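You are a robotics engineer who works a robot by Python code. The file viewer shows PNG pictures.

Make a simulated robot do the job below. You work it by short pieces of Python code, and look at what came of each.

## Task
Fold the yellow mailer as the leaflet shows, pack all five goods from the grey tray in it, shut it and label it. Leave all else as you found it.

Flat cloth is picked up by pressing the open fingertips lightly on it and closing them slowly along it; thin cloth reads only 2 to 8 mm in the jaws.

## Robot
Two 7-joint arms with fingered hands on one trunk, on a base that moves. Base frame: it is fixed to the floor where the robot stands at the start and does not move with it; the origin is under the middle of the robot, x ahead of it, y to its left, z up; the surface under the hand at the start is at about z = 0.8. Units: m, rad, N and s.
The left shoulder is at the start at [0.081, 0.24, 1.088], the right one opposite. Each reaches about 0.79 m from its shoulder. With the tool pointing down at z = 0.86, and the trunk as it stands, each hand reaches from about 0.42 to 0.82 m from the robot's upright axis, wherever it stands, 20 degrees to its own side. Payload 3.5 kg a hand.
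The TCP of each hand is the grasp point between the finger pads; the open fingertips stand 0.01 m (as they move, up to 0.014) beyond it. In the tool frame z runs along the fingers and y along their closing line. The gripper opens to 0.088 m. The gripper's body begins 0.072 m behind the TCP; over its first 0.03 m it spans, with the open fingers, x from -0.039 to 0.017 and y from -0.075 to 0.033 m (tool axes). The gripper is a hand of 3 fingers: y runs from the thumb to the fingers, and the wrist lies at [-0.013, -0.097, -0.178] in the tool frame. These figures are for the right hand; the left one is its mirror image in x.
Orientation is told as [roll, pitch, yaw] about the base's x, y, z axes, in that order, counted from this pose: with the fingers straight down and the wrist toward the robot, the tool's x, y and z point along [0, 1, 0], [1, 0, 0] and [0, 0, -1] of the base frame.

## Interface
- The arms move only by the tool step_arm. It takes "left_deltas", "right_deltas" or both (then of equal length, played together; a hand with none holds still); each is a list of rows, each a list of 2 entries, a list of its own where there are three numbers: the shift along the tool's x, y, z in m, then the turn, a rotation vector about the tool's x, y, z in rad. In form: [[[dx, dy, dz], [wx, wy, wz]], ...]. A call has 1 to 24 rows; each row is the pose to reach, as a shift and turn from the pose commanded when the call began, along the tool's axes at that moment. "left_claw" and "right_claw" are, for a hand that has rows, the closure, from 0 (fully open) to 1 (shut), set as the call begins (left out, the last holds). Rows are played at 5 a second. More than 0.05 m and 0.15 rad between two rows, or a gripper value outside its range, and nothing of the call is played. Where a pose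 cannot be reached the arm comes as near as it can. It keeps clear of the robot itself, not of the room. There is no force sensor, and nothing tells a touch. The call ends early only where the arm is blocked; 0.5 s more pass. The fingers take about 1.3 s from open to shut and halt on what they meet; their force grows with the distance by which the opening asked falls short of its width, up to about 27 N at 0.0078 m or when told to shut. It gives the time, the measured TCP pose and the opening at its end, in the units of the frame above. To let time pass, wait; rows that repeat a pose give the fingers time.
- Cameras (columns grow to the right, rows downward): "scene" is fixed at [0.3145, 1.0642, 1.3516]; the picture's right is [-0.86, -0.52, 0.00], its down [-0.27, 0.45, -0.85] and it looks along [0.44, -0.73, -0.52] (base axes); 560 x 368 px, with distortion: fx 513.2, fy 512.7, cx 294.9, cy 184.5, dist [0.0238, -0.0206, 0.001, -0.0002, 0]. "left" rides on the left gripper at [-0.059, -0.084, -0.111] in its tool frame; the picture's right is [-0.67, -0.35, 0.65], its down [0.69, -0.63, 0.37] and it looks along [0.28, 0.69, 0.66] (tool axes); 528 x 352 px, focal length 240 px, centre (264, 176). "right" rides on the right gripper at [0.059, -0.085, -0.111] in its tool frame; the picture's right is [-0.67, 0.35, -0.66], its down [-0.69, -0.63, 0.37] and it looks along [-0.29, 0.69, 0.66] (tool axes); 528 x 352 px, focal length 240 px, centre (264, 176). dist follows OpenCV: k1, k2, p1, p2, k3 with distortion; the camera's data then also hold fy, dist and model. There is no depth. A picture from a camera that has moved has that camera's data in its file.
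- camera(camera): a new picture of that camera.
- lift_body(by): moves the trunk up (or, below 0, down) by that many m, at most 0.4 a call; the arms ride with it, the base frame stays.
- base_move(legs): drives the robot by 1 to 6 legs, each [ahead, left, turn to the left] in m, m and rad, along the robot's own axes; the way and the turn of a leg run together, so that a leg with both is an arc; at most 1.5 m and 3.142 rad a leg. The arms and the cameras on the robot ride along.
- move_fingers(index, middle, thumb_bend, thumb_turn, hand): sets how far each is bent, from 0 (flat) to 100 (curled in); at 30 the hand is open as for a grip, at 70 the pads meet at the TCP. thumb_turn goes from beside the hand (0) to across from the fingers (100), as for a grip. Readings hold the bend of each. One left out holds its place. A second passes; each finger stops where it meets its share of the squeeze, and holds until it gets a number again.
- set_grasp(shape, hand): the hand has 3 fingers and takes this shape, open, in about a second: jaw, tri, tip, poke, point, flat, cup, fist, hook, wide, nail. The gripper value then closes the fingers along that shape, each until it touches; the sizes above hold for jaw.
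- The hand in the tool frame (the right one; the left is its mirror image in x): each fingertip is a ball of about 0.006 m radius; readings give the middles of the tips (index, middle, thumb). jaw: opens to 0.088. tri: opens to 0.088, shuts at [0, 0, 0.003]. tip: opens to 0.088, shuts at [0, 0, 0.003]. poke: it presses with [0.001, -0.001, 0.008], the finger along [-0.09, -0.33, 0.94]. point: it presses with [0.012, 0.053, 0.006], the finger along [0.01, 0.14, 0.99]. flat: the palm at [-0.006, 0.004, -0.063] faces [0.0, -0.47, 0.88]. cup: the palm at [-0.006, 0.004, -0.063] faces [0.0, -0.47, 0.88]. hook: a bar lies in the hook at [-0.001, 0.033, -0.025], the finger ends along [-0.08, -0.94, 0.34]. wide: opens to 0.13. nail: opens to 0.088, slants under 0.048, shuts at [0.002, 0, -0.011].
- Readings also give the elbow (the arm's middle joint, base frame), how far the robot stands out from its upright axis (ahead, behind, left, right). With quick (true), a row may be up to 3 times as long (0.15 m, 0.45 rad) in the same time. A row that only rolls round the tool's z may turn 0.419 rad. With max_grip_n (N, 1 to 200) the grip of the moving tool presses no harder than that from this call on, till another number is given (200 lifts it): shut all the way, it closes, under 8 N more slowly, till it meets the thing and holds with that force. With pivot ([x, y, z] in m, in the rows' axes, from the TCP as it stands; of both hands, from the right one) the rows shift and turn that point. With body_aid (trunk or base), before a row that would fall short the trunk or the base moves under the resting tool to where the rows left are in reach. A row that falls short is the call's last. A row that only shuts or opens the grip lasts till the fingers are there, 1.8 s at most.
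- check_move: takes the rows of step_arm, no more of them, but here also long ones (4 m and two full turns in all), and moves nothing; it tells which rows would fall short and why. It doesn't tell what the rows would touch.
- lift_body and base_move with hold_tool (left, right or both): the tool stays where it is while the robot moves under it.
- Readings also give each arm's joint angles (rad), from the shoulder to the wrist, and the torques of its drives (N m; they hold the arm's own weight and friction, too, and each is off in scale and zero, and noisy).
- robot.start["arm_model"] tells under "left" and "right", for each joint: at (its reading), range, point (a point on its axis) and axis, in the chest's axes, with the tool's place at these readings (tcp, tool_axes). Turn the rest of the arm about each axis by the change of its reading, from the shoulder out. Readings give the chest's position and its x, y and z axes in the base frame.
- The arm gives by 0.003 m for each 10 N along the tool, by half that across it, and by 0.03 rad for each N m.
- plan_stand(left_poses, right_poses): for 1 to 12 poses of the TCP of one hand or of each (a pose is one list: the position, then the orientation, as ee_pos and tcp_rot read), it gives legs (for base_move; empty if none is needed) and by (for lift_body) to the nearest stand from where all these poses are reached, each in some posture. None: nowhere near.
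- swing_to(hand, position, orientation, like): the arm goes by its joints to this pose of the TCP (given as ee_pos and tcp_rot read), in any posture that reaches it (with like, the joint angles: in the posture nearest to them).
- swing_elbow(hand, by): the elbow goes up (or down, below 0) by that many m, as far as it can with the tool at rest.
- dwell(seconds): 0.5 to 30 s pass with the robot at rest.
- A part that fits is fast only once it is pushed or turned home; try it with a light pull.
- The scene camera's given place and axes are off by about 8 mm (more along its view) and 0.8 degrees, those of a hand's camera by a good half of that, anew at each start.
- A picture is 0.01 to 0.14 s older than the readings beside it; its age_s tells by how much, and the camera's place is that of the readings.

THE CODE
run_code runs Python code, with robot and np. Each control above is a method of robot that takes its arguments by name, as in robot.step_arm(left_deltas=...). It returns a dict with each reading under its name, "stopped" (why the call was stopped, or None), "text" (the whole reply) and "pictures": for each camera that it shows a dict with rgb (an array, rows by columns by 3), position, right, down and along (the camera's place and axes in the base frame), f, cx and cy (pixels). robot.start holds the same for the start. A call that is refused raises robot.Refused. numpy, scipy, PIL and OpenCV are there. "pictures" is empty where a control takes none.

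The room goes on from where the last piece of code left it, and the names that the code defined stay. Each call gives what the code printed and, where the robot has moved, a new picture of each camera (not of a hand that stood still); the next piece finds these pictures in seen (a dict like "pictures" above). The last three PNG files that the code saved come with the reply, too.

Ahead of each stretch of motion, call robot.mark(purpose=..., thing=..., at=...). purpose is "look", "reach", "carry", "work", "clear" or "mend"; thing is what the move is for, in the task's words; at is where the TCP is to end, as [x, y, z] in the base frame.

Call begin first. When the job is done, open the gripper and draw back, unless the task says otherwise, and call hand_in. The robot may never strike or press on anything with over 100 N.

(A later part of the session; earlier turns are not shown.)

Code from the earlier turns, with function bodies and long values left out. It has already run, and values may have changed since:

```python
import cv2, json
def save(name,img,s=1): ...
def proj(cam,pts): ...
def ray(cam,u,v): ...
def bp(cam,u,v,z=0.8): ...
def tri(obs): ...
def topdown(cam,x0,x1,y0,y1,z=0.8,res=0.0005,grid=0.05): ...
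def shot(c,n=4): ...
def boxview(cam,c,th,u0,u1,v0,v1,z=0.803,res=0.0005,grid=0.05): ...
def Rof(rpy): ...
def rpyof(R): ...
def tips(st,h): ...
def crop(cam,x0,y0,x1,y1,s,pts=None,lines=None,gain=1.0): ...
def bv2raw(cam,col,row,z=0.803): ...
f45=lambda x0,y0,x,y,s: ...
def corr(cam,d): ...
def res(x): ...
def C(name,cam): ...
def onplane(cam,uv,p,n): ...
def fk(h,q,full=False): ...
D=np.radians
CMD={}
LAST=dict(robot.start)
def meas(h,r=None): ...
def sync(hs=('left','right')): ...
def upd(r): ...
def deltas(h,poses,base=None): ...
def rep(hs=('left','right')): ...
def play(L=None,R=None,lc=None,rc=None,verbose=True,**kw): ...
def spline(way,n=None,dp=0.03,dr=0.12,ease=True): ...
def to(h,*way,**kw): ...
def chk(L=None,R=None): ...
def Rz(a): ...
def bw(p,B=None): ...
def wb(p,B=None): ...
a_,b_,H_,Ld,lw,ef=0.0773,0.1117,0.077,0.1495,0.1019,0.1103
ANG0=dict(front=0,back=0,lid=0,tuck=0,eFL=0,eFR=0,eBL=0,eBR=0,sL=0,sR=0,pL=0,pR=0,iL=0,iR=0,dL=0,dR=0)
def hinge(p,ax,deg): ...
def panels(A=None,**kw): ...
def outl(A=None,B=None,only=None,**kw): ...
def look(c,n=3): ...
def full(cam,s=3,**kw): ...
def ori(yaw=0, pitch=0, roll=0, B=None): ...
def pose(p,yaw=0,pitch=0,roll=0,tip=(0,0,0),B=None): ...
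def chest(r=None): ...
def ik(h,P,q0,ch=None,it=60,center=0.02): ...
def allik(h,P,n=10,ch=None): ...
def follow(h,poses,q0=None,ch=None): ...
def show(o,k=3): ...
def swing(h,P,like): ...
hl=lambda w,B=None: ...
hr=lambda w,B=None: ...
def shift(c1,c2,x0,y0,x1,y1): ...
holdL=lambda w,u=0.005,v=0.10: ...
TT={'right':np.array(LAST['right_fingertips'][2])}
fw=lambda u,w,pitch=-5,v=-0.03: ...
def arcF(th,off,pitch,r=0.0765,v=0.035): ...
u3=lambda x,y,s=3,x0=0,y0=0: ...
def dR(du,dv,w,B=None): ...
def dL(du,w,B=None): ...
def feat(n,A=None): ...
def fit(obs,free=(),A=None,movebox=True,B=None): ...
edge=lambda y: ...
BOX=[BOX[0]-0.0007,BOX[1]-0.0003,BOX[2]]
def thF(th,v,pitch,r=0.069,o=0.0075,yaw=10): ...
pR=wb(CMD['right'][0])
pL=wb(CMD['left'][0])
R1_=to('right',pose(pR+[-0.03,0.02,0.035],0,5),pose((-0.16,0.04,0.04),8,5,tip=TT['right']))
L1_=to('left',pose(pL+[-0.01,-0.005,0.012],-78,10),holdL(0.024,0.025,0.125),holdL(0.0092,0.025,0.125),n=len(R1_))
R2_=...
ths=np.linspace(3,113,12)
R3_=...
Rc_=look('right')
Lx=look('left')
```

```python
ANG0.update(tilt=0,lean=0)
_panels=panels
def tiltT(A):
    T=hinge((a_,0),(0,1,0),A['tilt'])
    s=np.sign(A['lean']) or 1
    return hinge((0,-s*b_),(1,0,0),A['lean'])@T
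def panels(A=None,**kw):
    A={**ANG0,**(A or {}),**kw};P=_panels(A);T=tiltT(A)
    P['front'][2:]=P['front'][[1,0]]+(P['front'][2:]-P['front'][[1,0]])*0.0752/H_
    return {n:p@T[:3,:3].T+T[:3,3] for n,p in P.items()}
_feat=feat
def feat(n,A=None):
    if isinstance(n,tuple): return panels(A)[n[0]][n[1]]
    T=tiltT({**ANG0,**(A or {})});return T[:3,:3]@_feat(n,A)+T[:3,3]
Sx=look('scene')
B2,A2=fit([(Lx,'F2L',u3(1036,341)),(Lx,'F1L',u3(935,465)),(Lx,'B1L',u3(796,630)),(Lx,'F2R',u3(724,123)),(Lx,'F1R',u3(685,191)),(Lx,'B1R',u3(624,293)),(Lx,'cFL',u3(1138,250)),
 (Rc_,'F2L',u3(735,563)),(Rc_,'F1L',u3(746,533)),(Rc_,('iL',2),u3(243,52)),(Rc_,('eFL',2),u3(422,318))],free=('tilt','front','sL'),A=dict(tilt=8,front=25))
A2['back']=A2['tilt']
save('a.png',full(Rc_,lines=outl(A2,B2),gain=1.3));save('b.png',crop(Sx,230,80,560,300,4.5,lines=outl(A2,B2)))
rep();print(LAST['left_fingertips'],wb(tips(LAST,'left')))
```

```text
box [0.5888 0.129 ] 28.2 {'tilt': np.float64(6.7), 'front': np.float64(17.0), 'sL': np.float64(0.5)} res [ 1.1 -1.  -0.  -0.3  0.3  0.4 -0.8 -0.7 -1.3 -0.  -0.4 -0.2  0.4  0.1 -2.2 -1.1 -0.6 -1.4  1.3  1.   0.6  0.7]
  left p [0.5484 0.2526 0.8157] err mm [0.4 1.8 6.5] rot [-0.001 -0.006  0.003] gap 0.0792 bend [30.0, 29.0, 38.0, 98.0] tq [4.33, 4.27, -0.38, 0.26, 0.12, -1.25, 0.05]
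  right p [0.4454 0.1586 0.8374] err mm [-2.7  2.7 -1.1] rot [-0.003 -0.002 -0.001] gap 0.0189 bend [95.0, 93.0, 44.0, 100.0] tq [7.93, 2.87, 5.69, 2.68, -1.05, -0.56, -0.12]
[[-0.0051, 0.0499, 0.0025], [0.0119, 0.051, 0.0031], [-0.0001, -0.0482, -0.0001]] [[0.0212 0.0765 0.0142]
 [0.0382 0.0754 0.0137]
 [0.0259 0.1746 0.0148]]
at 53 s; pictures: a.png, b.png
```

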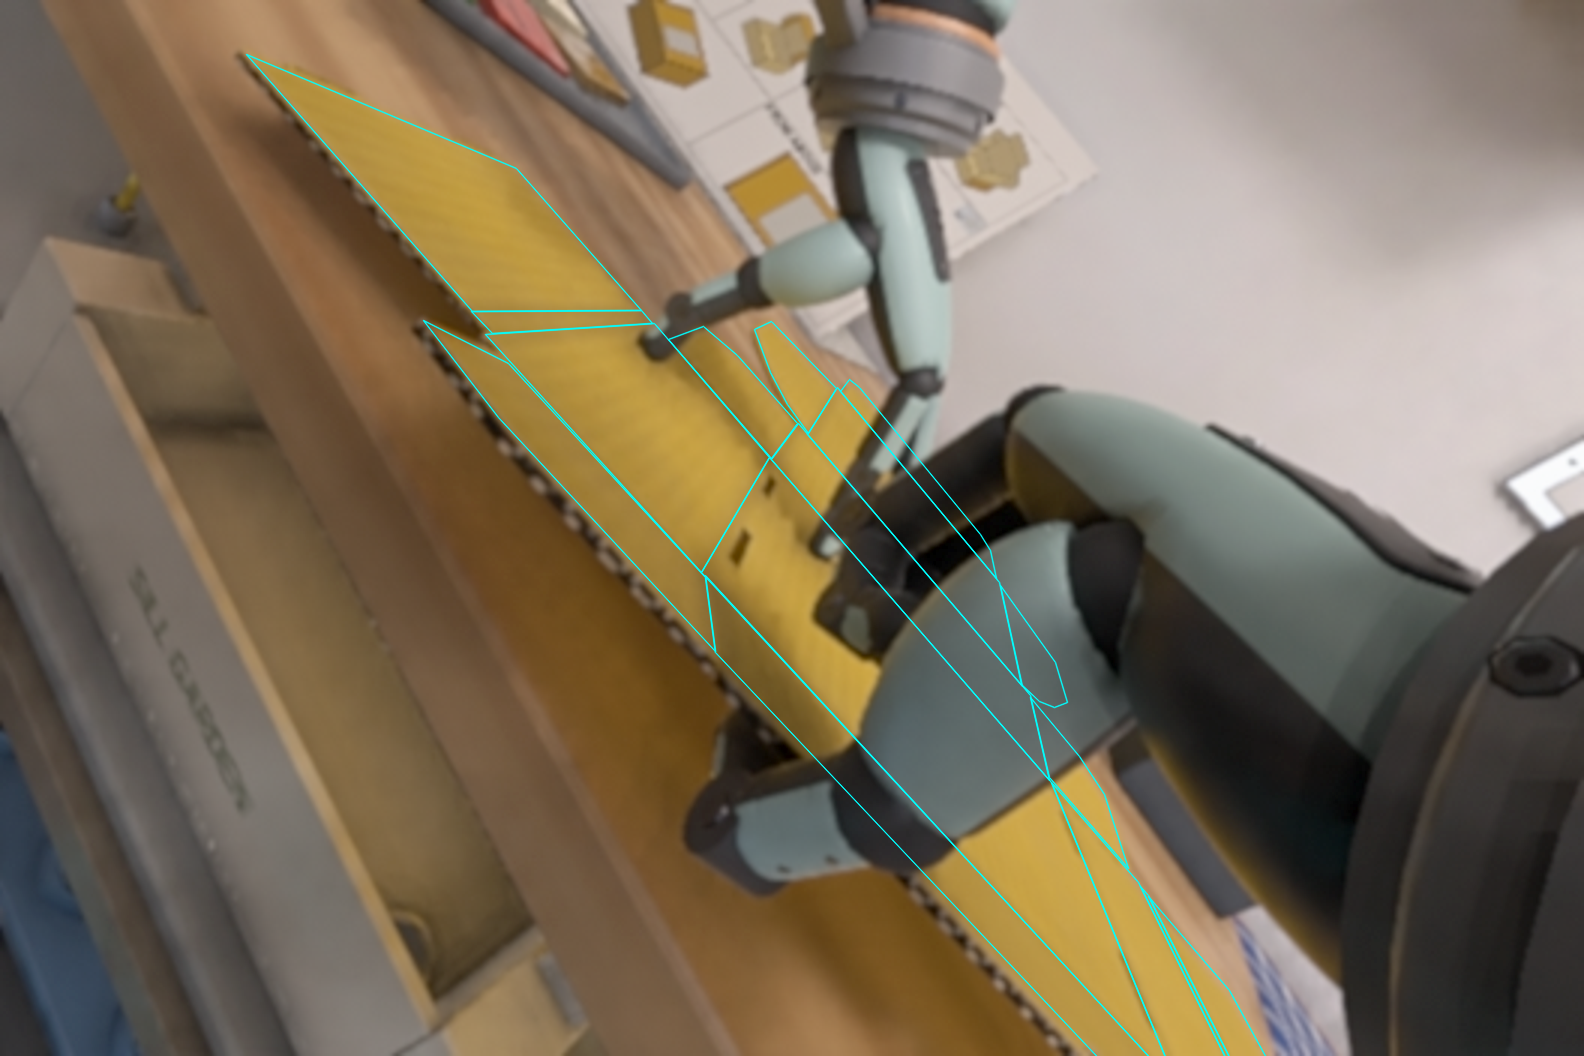

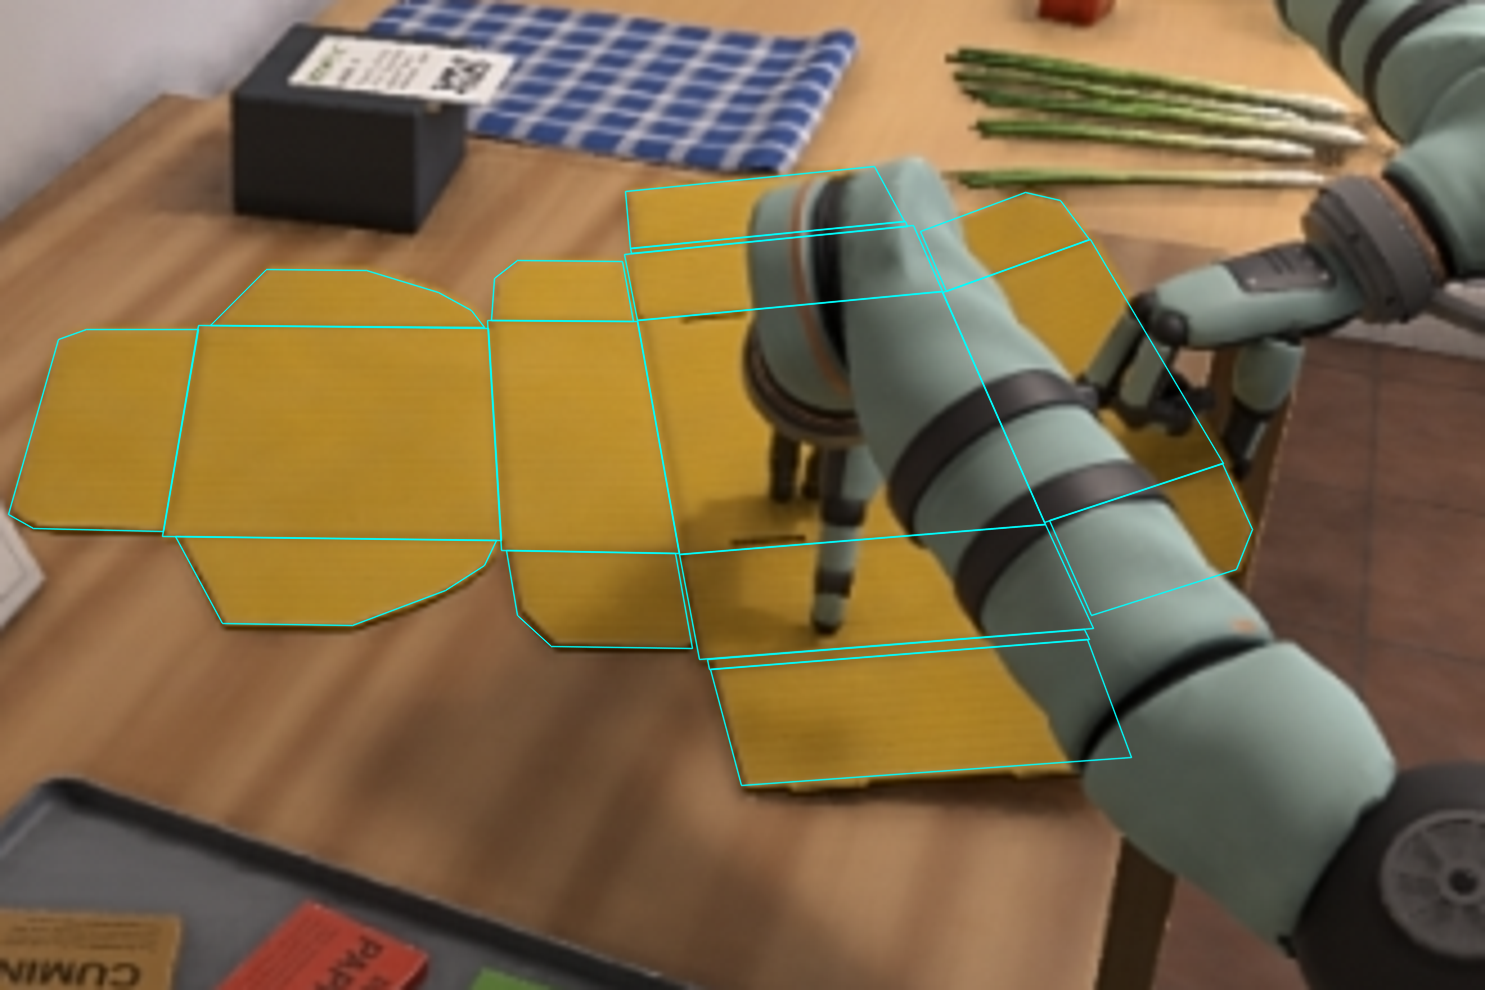

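```python
def handcaps(h,ft):
    m=np.array([-1,1,1]) if h=='left' else np.ones(3);ft=np.array(ft)*m;cs=[]
    for nm,tip,mcp,Ls in (('ix',ft[0],np.array([0.008,0.027,-0.066]),(0.038,0.023,0.0125)),('mid',ft[1],np.array([-0.014,0.029,-0.066]),(0.042,0.026,0.0135))):
        d=tip[1:]-mcp[1:];dist=np.linalg.norm(d);be=np.linspace(0,1.9,96)
        e=Ls[0]+Ls[1]*np.exp(1j*be)+Ls[2]*np.exp(1.7j*be);k=np.argmin(abs(abs(e)-dist));a0=np.angle(d[0]+1j*d[1])-np.angle(e[k])
        j1=Ls[0]*np.exp(1j*a0);j2=j1+Ls[1]*np.exp(1j*(a0+be[k]))
        P1=mcp+[(tip[0]-mcp[0])*.5,j1.real,j1.imag];P2=mcp+[(tip[0]-mcp[0])*.8,j2.real,j2.imag]
        cs+=[(nm+'1',mcp,P1,.008),(nm+'2',P1,P2,.0072),(nm+'3',P2,tip,.0062),('palm',mcp,np.array([mcp[0]-.004,-0.03,-0.1]),.013)]
    tb=np.array([0,-0.024,-0.072]);tip=ft[2];d=tip[1:]-tb[1:];dist=np.linalg.norm(d);be=np.linspace(0,1.6,80)
    e=0.031+0.031*np.exp(-0.3j*be)+0.017*np.exp(-1.3j*be);k=np.argmin(abs(abs(e)-dist));a0=np.angle(d[0]+1j*d[1])-np.angle(e[k])
    j1=0.031*np.exp(1j*a0);j2=j1+0.031*np.exp(1j*(a0-0.3*be[k]));P1=tb+[tip[0]*.4,j1.real,j1.imag];P2=tb+[tip[0]*.8,j2.real,j2.imag]
    cs+=[('th1',tb,P1,.012),('th2',P1,P2,.0075),('th3',P2,tip,.0062)]
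    rc=np.array([-0.013,-0.05,-0.117]);e1=np.array([1,0,0]);e2=np.array([0,0.8,-0.6])
    ring=[rc+0.024*(np.cos(a)*e1+np.sin(a)*e2) for a in np.arange(7)*np.pi/3]
    cs+=[('ring',ring[i],ring[i+1],.014) for i in range(6)]
    cs+=[('wrist',np.array([-0.013,-0.075,-0.15]),np.array([-0.013,-0.097,-0.178]),.04),('cam',np.array([0.061,-0.09,-0.117]),np.array([0.065,-0.1,-0.127]),.018),('brk',np.array([0.01,-0.07,-0.125]),np.array([0.06,-0.095,-0.125]),.008)]
    pts=[];rad=[];nam=[]
    for n,a,b,r in cs:
        k=max(2,int(np.linalg.norm(a-b)/0.004)+1)
        for s in np.linspace(0,1,k): pts.append((a+(b-a)*s)*m);rad.append(r);nam.append(n)
    return np.array(pts),np.array(rad),np.array(nam)
def hpts(h,P,ft=None):
    p,r,n=handcaps(h,LAST[h+'_fingertips'] if ft is None else ft);return p@P[1].T+P[0],r,n
def hh(PL,PR,fl=None,fr=None):
    a,ra,na=hpts('left',PL,fl);b,rb,nb=hpts('right',PR,fr)
    d=np.linalg.norm(a[:,None]-b[None],axis=2)-ra[:,None]-rb[None];i,j=np.unravel_index(d.argmin(),d.shape)
    return round(d[i,j]*1e3),str(na[i]),str(nb[j])
def polydist(p,poly):
    n=np.cross(poly[1]-poly[0],poly[2]-poly[1]);n/=np.linalg.norm(n);hgt=(p-poly[0])@n;ins=np.ones(len(p),bool);de=np.full(len(p),9.)
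    for i in range(len(poly)):
        a,b=poly[i],poly[(i+1)%len(poly)];e=b-a;ins&=(np.cross(e,p-a)@n)>=0
        t=np.clip((p-a)@e/(e@e),0,1);de=np.minimum(de,np.linalg.norm(p-a-t[:,None]*e,axis=1))
    return np.where(ins,abs(hgt),de)
def hb(h,P,A=None,B=None,ft=None,lim=8,**kw):
    p,r,n=hpts(h,P,ft);p=wb(p,B);out={}
    PP={k:polydist(p,v)-r-0.001 for k,v in panels(A,**kw).items()};PP['table']=p[:,2]-r
    for k,d in PP.items():
        for nm in np.unique(n):
            m=d[n==nm].min()*1e3
            if m<lim: out[k+':'+str(nm)]=round(m)
    return out
def drawhand(cam,im,h,P,s,x0=0,y0=0,ft=None):
    p,r,n=hpts(h,P,ft);uv=(proj(cam,p)-[x0,y0]+.5)*s-.5;z=(p-cam['position'])@cam['along']
    for q,rr,zz in list(zip(uv,r,z))[::2]:
        if zz>0.03: cv2.circle(im,(int(q[0]),int(q[1])),int(rr/zz*cam['f']*s),(255,0,0),1)
    return im
im=crop(Sx,380,100,560,240,8)
for h in('left','right'): drawhand(Sx,im,h,meas(h),8,380,100)
save('a.png',im)
im=full(Rc_);drawhand(Rc_,im,'left',meas('left'),3);save('b.png',im)
print(hh(meas('left'),meas('right')),hb('right',meas('right'),A2,B2))
```

```text
(89, 'palm', 'mid1') {'front:th2': 6, 'front:th3': 2}
at 53 s; pictures: a.png, b.png
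```

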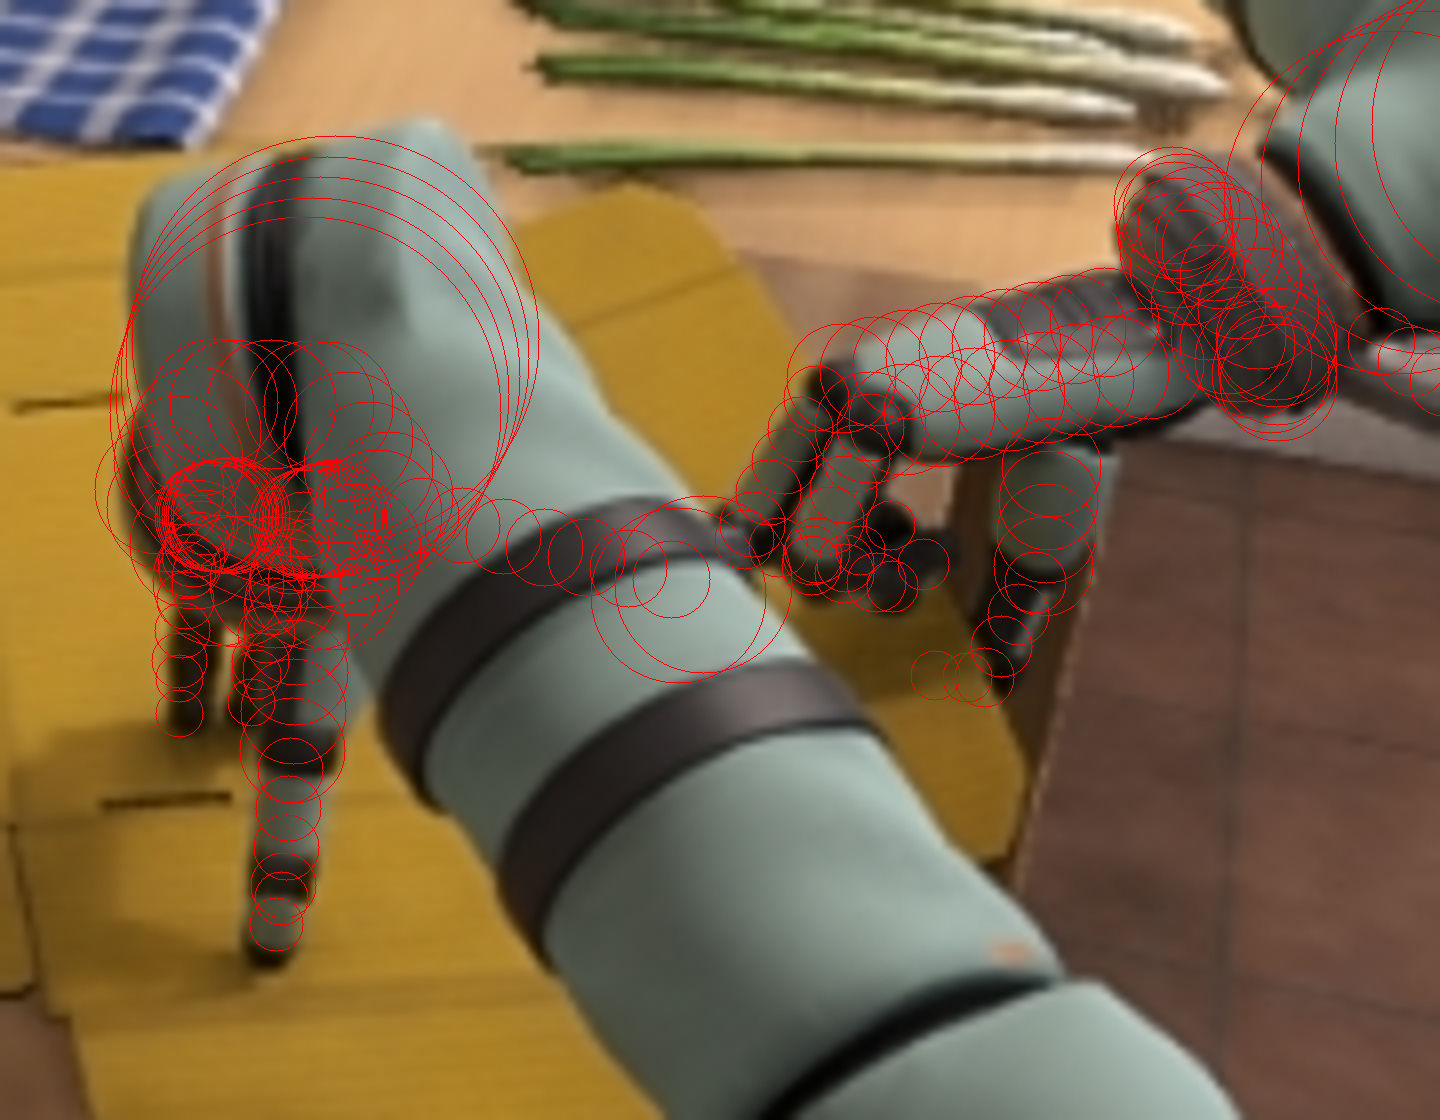

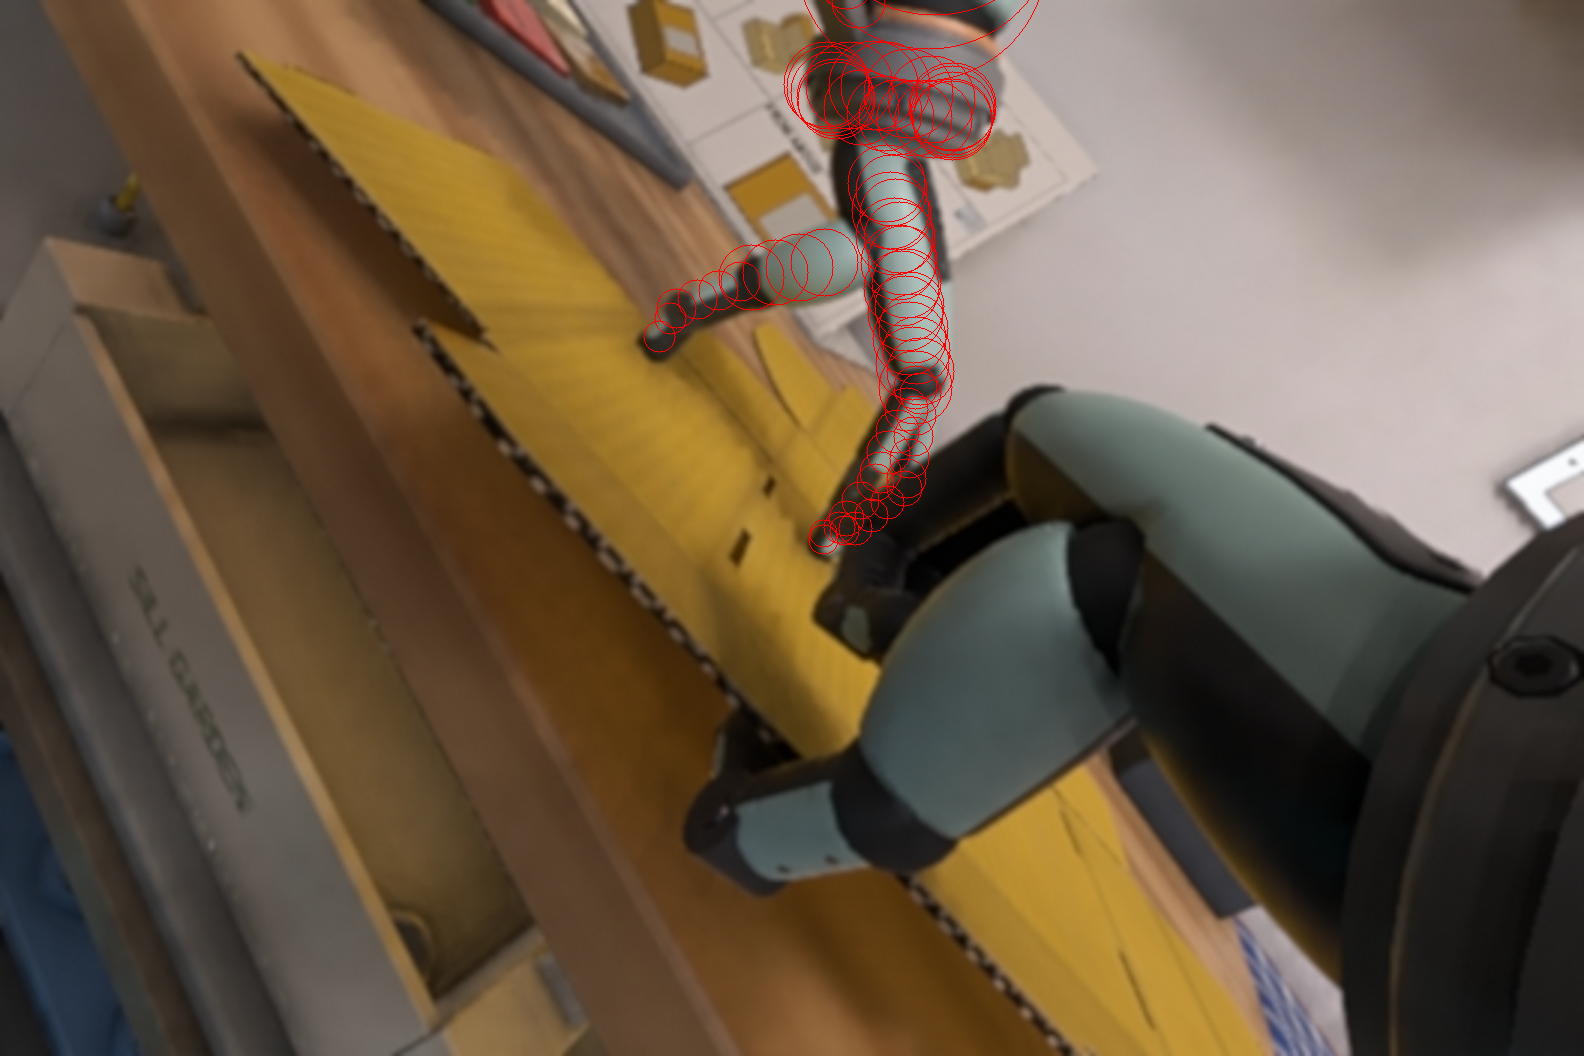

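```python
BOX=list(B2)
pL=wb(CMD['left'][0]);print(pL,wb(CMD['right'][0]+CMD['right'][1]@TT['right']))
Lp=to('left',pose((-0.04,0.115,0.0085),-95,1),n=7,ease=False)
Rp=to('right',thF(43,0.08,30,0.066),n=7,ease=False)
print(hh(Lp[-1],Rp[-1]),hb('right',Rp[-1],front=43),hb('left',Lp[-1],front=43))
play(Lp,Rp)
Rc_=look('right');Lx=look('left');save('a.png',full(Rc_,lines=outl(front=43),gain=1.3));save('b.png',full(Lx,lines=outl(front=43),gain=1.3))
```

```text
[0.0216 0.1266 0.0092] [-0.1358  0.0885  0.0406]
(25, 'palm', 'mid1') {'front:ix2': 6, 'front:ix3': 7, 'front:th3': 4} {'base:ix3': -3, 'base:mid2': 8, 'base:mid3': -3, 'sL:th3': -2, 'table:ix3': 1, 'table:mid3': 0, 'table:th3': 2}
  left p [0.5004 0.2131 0.8117] err mm [1.2 1.7 3.2] rot [-0.005 -0.01   0.006] gap 0.078 bend [30.0, 31.0, 38.0, 97.0] tq [6.94, 4.31, 2.29, 1.65, 0.33, -0.56, 0.05]
  right p [0.4548 0.1535 0.8409] err mm [-1.3  1.8 -1.3] rot [ 0.002 -0.     0.003] gap 0.0189 bend [95.0, 93.0, 44.0, 100.0] tq [7.09, 2.41, 5.13, 3.15, -1.01, -0.4, -0.06]
at 57 s; pictures: scene, right, left, a.png, b.png
```

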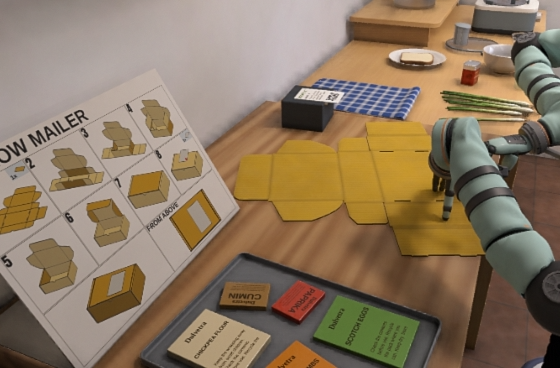

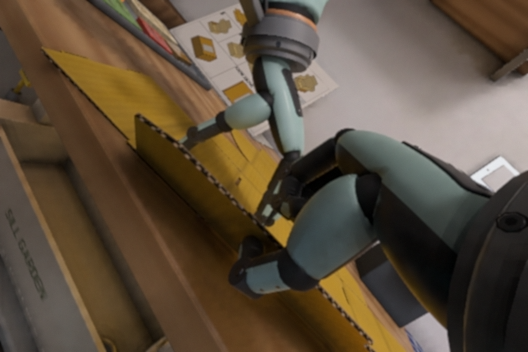

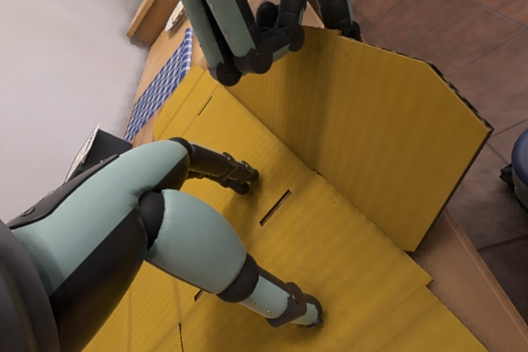

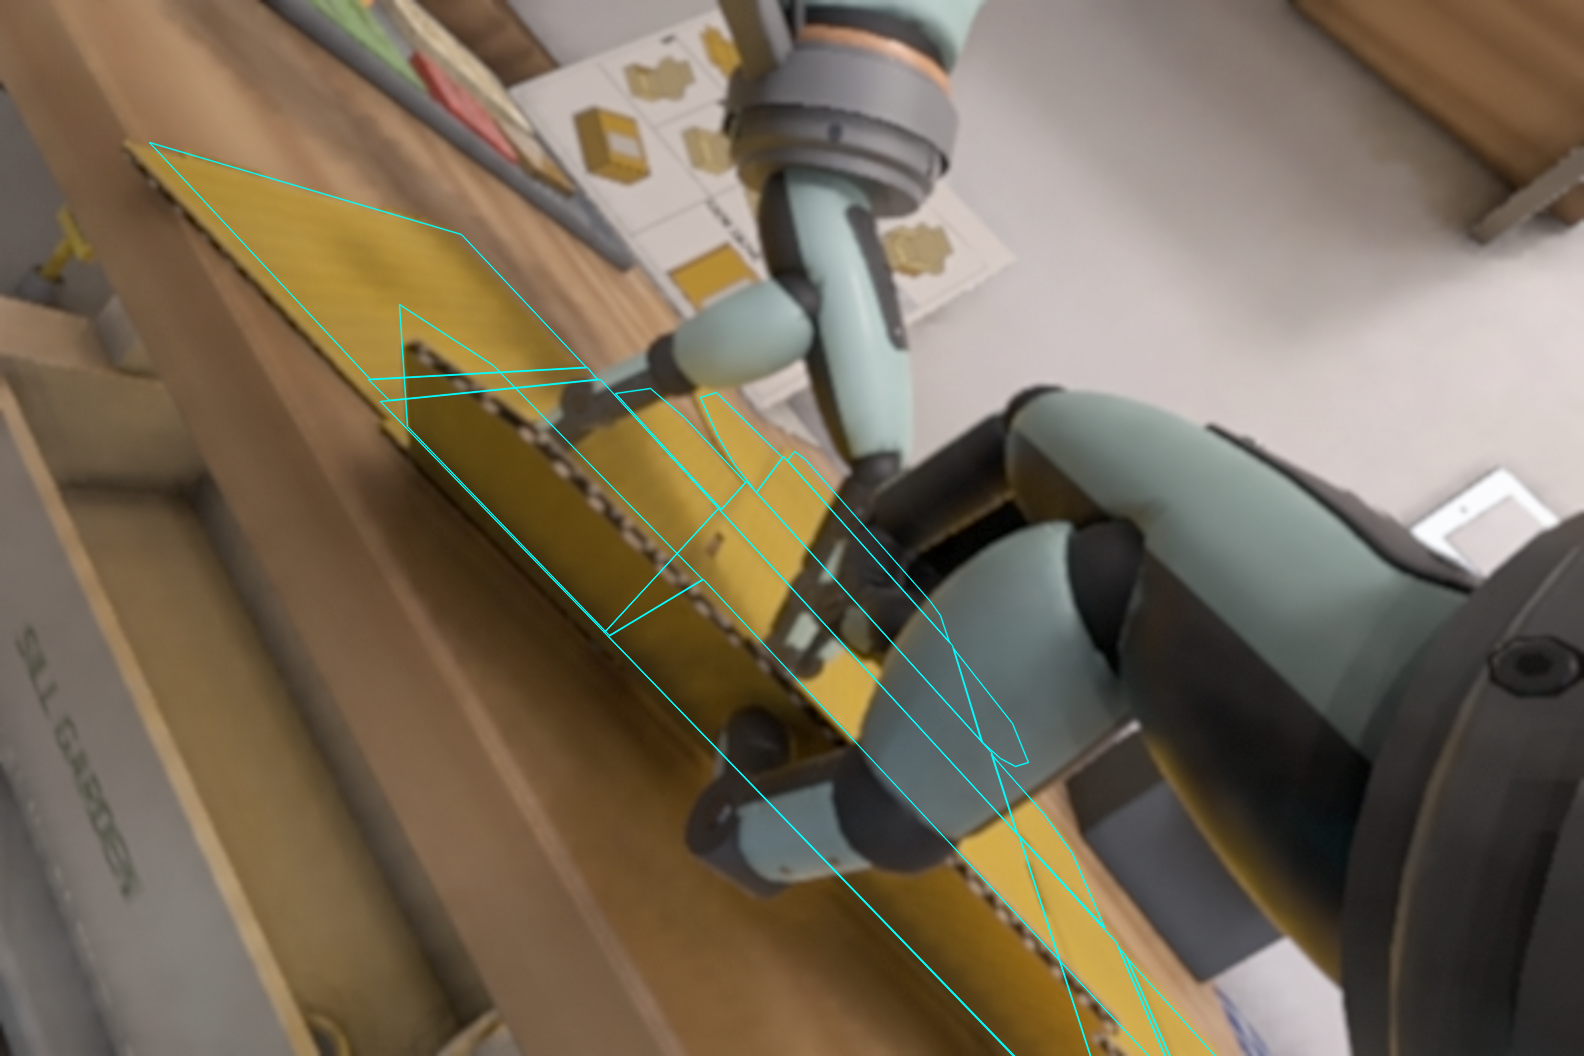

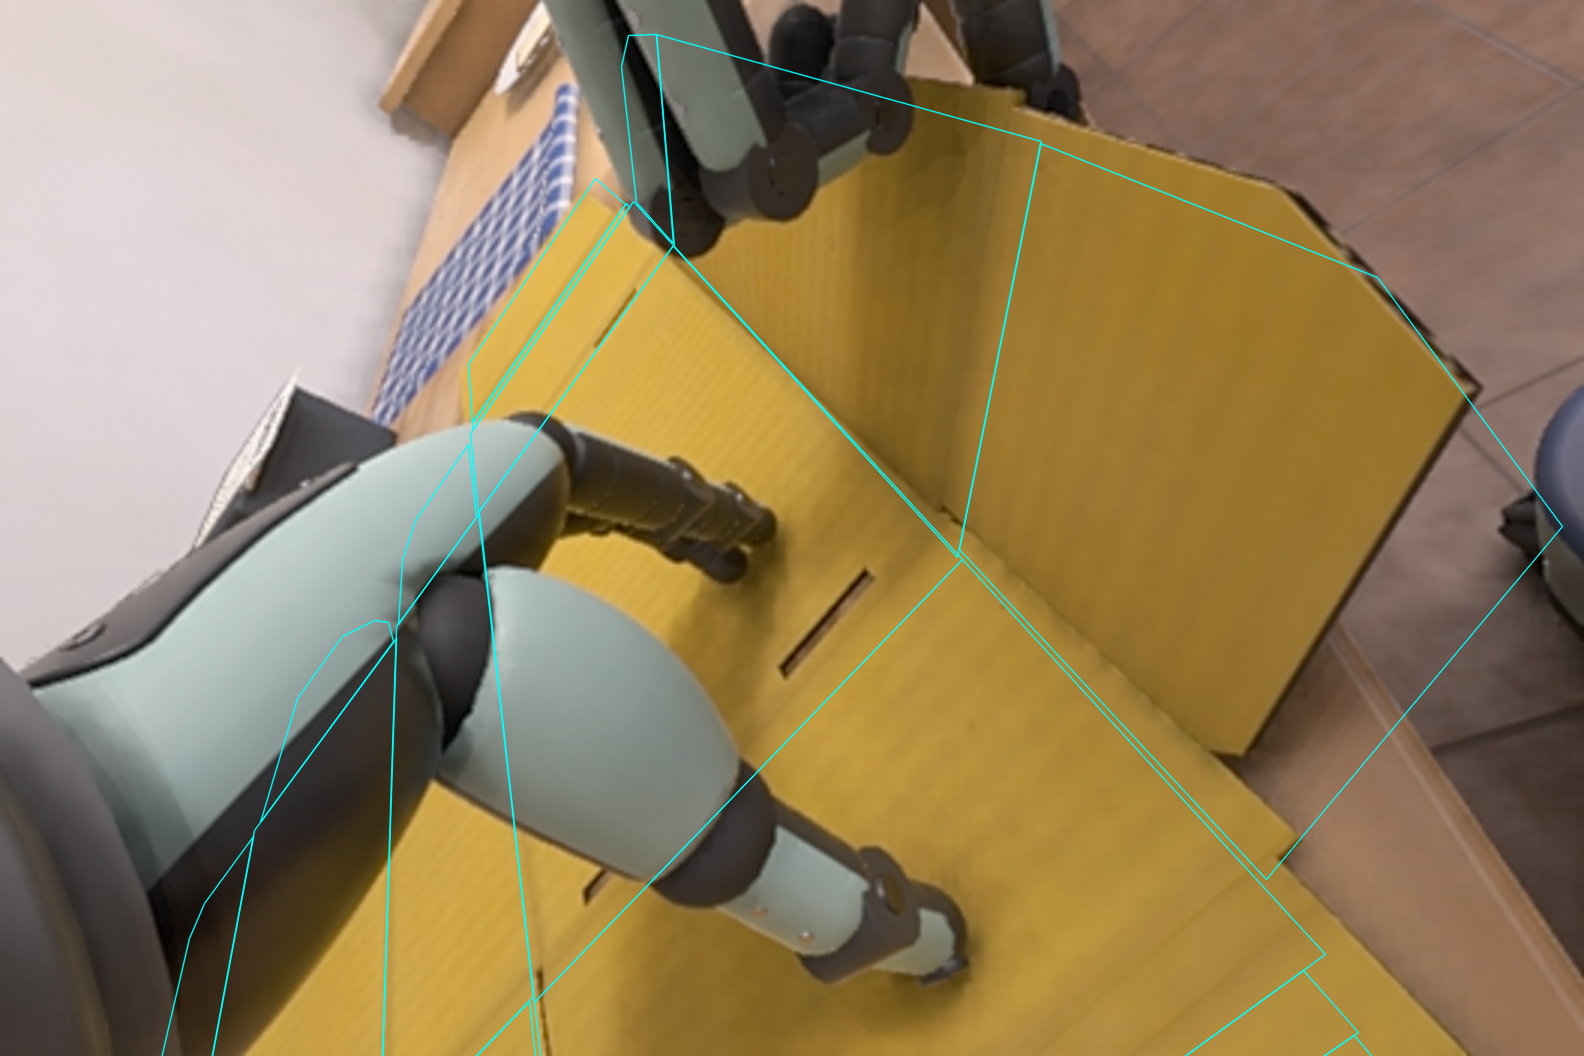

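```python
BOX,A2=fit([(Lx,'F2L',u3(869,573)),(Lx,'F1L',u3(782,673)),(Lx,'B2L',u3(586,898)),(Lx,'F2R',u3(636,289)),(Lx,'F1R',u3(595,347)),(Lx,('sL',2),u3(1297,835)),(Lx,('eFL',2),u3(1472,390)),(Lx,('front',3),u3(1022,90)),
 (Rc_,('iL',2),u3(130,145)),(Rc_,('eFL',2),u3(418,342))],free=('front',),A=dict(front=43))
print(wb(CMD['right'][0]+CMD['right'][1]@TT['right']),wb(CMD['left'][0]))
ths=np.linspace(52,122,11)
Rp=[thF(t,v,p,0.063) for t,v,p in zip(ths,np.linspace(0.08,0.075,11),np.interp(ths,[43,80,122],[30,42,45]))]
Lp=[pose((u,v,0.0082),-97,1) for u,v in zip(np.interp(ths,[52,62,80,122],[-0.04,-0.034,-0.012,0.035]),np.interp(ths,[52,122],[0.12,0.12]))]
for t,l,r_ in zip(ths,Lp,Rp): print(round(t),hh(l,r_),hb('right',r_,front=t),{k:v for k,v in hb('left',l,front=t,lim=15).items() if k[:2] in('fr','eF')})
r=chk(Lp,Rp)
```

```text
box [0.5913 0.1221] 30.3 {'front': np.float64(43.3)} res [ 2.   0.1  1.5  0.2  0.4  0.7  0.7 -0.2  0.8 -0.4  2.   0.6  3.5 -0.3 -3.6  2.7  2.4  6.3  2.2  4.1]
[-0.1263  0.0921  0.0407] [-0.0344  0.1237  0.0085]
52 (21, 'palm', 'mid1') {'front:ix2': 4, 'front:ix3': 5, 'front:th3': 4} {}
59 (23, 'palm', 'mid1') {'front:ix2': 3, 'front:ix3': 4, 'front:mid2': 8, 'front:th3': 3} {}
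66 (27, 'palm', 'mid1') {'front:ix2': 3, 'front:ix3': 4, 'front:mid2': 6, 'front:mid3': 7, 'front:th3': 3} {}
73 (32, 'palm', 'mid1') {'front:ix2': 4, 'front:ix3': 5, 'front:mid2': 6, 'front:mid3': 7, 'front:th3': 3} {}
80 (37, 'palm', 'mid1') {'front:ix2': 5, 'front:ix3': 6, 'front:mid2': 6, 'front:mid3': 7, 'front:th3': 2} {}
87 (39, 'palm', 'mid1') {'front:ix2': 7, 'front:ix3': 8, 'front:mid2': 6, 'front:mid3': 7, 'front:th3': 2} {}
94 (40, 'palm', 'mid1') {'front:mid2': 7, 'front:th3': 1} {}
101 (40, 'palm', 'mid1') {'front:th3': 1} {}
108 (41, 'palm', 'mid1') {'front:th3': 1} {}
115 (40, 'palm', 'mid1') {'front:th3': 0} {}
122 (40, 'palm', 'mid1') {'front:th2': 6, 'front:th3': 0} {}
every row is in reach
left fingertips at the last pose, as now bent (base frame): [[0.576, 0.196, 0.808], [0.588, 0.202, 0.806], [0.541, 0.288, 0.806]]
right fingertips at the last pose, as now bent (base frame): [[0.498, 0.156, 0.888], [0.509, 0.152, 0.892], [0.509, 0.163, 0.856]]
at 57 s; pictures: scene
```

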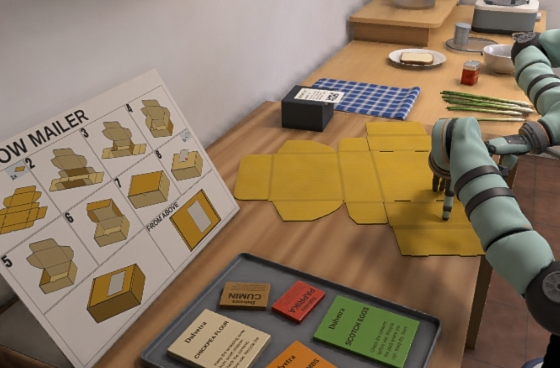

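```python
Rp=[thF(t,v,p,0.064) for t,v,p in ((50,0.086,33),(57,0.08,37),(64,0.074,40),(70,0.07,43))]
print([hh(CMD['left'],x) for x in Rp])
play(R=Rp);Lx0=look('left')
Rp=[thF(t,0.066,p,0.064) for t,p in ((60,42),(48,38),(38,34))]
Lp=to('left',pose((-0.03,0.122,0.017),-95,1),pose((0.005,0.118,0.017),-93,1),pose((0.012,0.118,0.008),-92,1),n=6)
play(Lp,Rp)
Rc_=look('right');Lx=look('left');save('a.png',full(Lx0,lines=outl(front=70),gain=1.3));save('b.png',full(Lx,lines=outl(front=50),gain=1.3));save('c.png',full(Rc_,lines=outl(front=50),gain=1.3))
```

```text
[(27, 'palm', 'mid1'), (29, 'palm', 'mid1'), (32, 'palm', 'mid1'), (34, 'palm', 'ix1')]
  right p [0.481  0.1444 0.8654] err mm [-2.2  1.5 -0.3] rot [0.001 0.001 0.002] gap 0.0193 bend [95.0, 93.0, 44.0, 100.0] tq [6.91, 2.97, 4.93, 3.33, -0.96, -0.47, -0.07]
  left p [0.5414 0.2309 0.8108] err mm [-0.7  0.9  2.8] rot [-0.002 -0.003 -0.001] gap 0.0836 bend [30.0, 30.0, 34.0, 97.0] tq [8.89, 4.23, 4.62, 1.0, -0.39, -0.16, 0.1]
  right p [0.462  0.1283 0.8369] err mm [-1.3  1.5 -1. ] rot [ 0.    -0.     0.003] gap 0.0174 bend [95.0, 93.0, 46.0, 100.0] tq [5.97, 2.05, 3.19, 3.92, -0.32, -0.02, -0.09]
at 60 s; pictures: scene, right, left, a.png, b.png, c.png
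```

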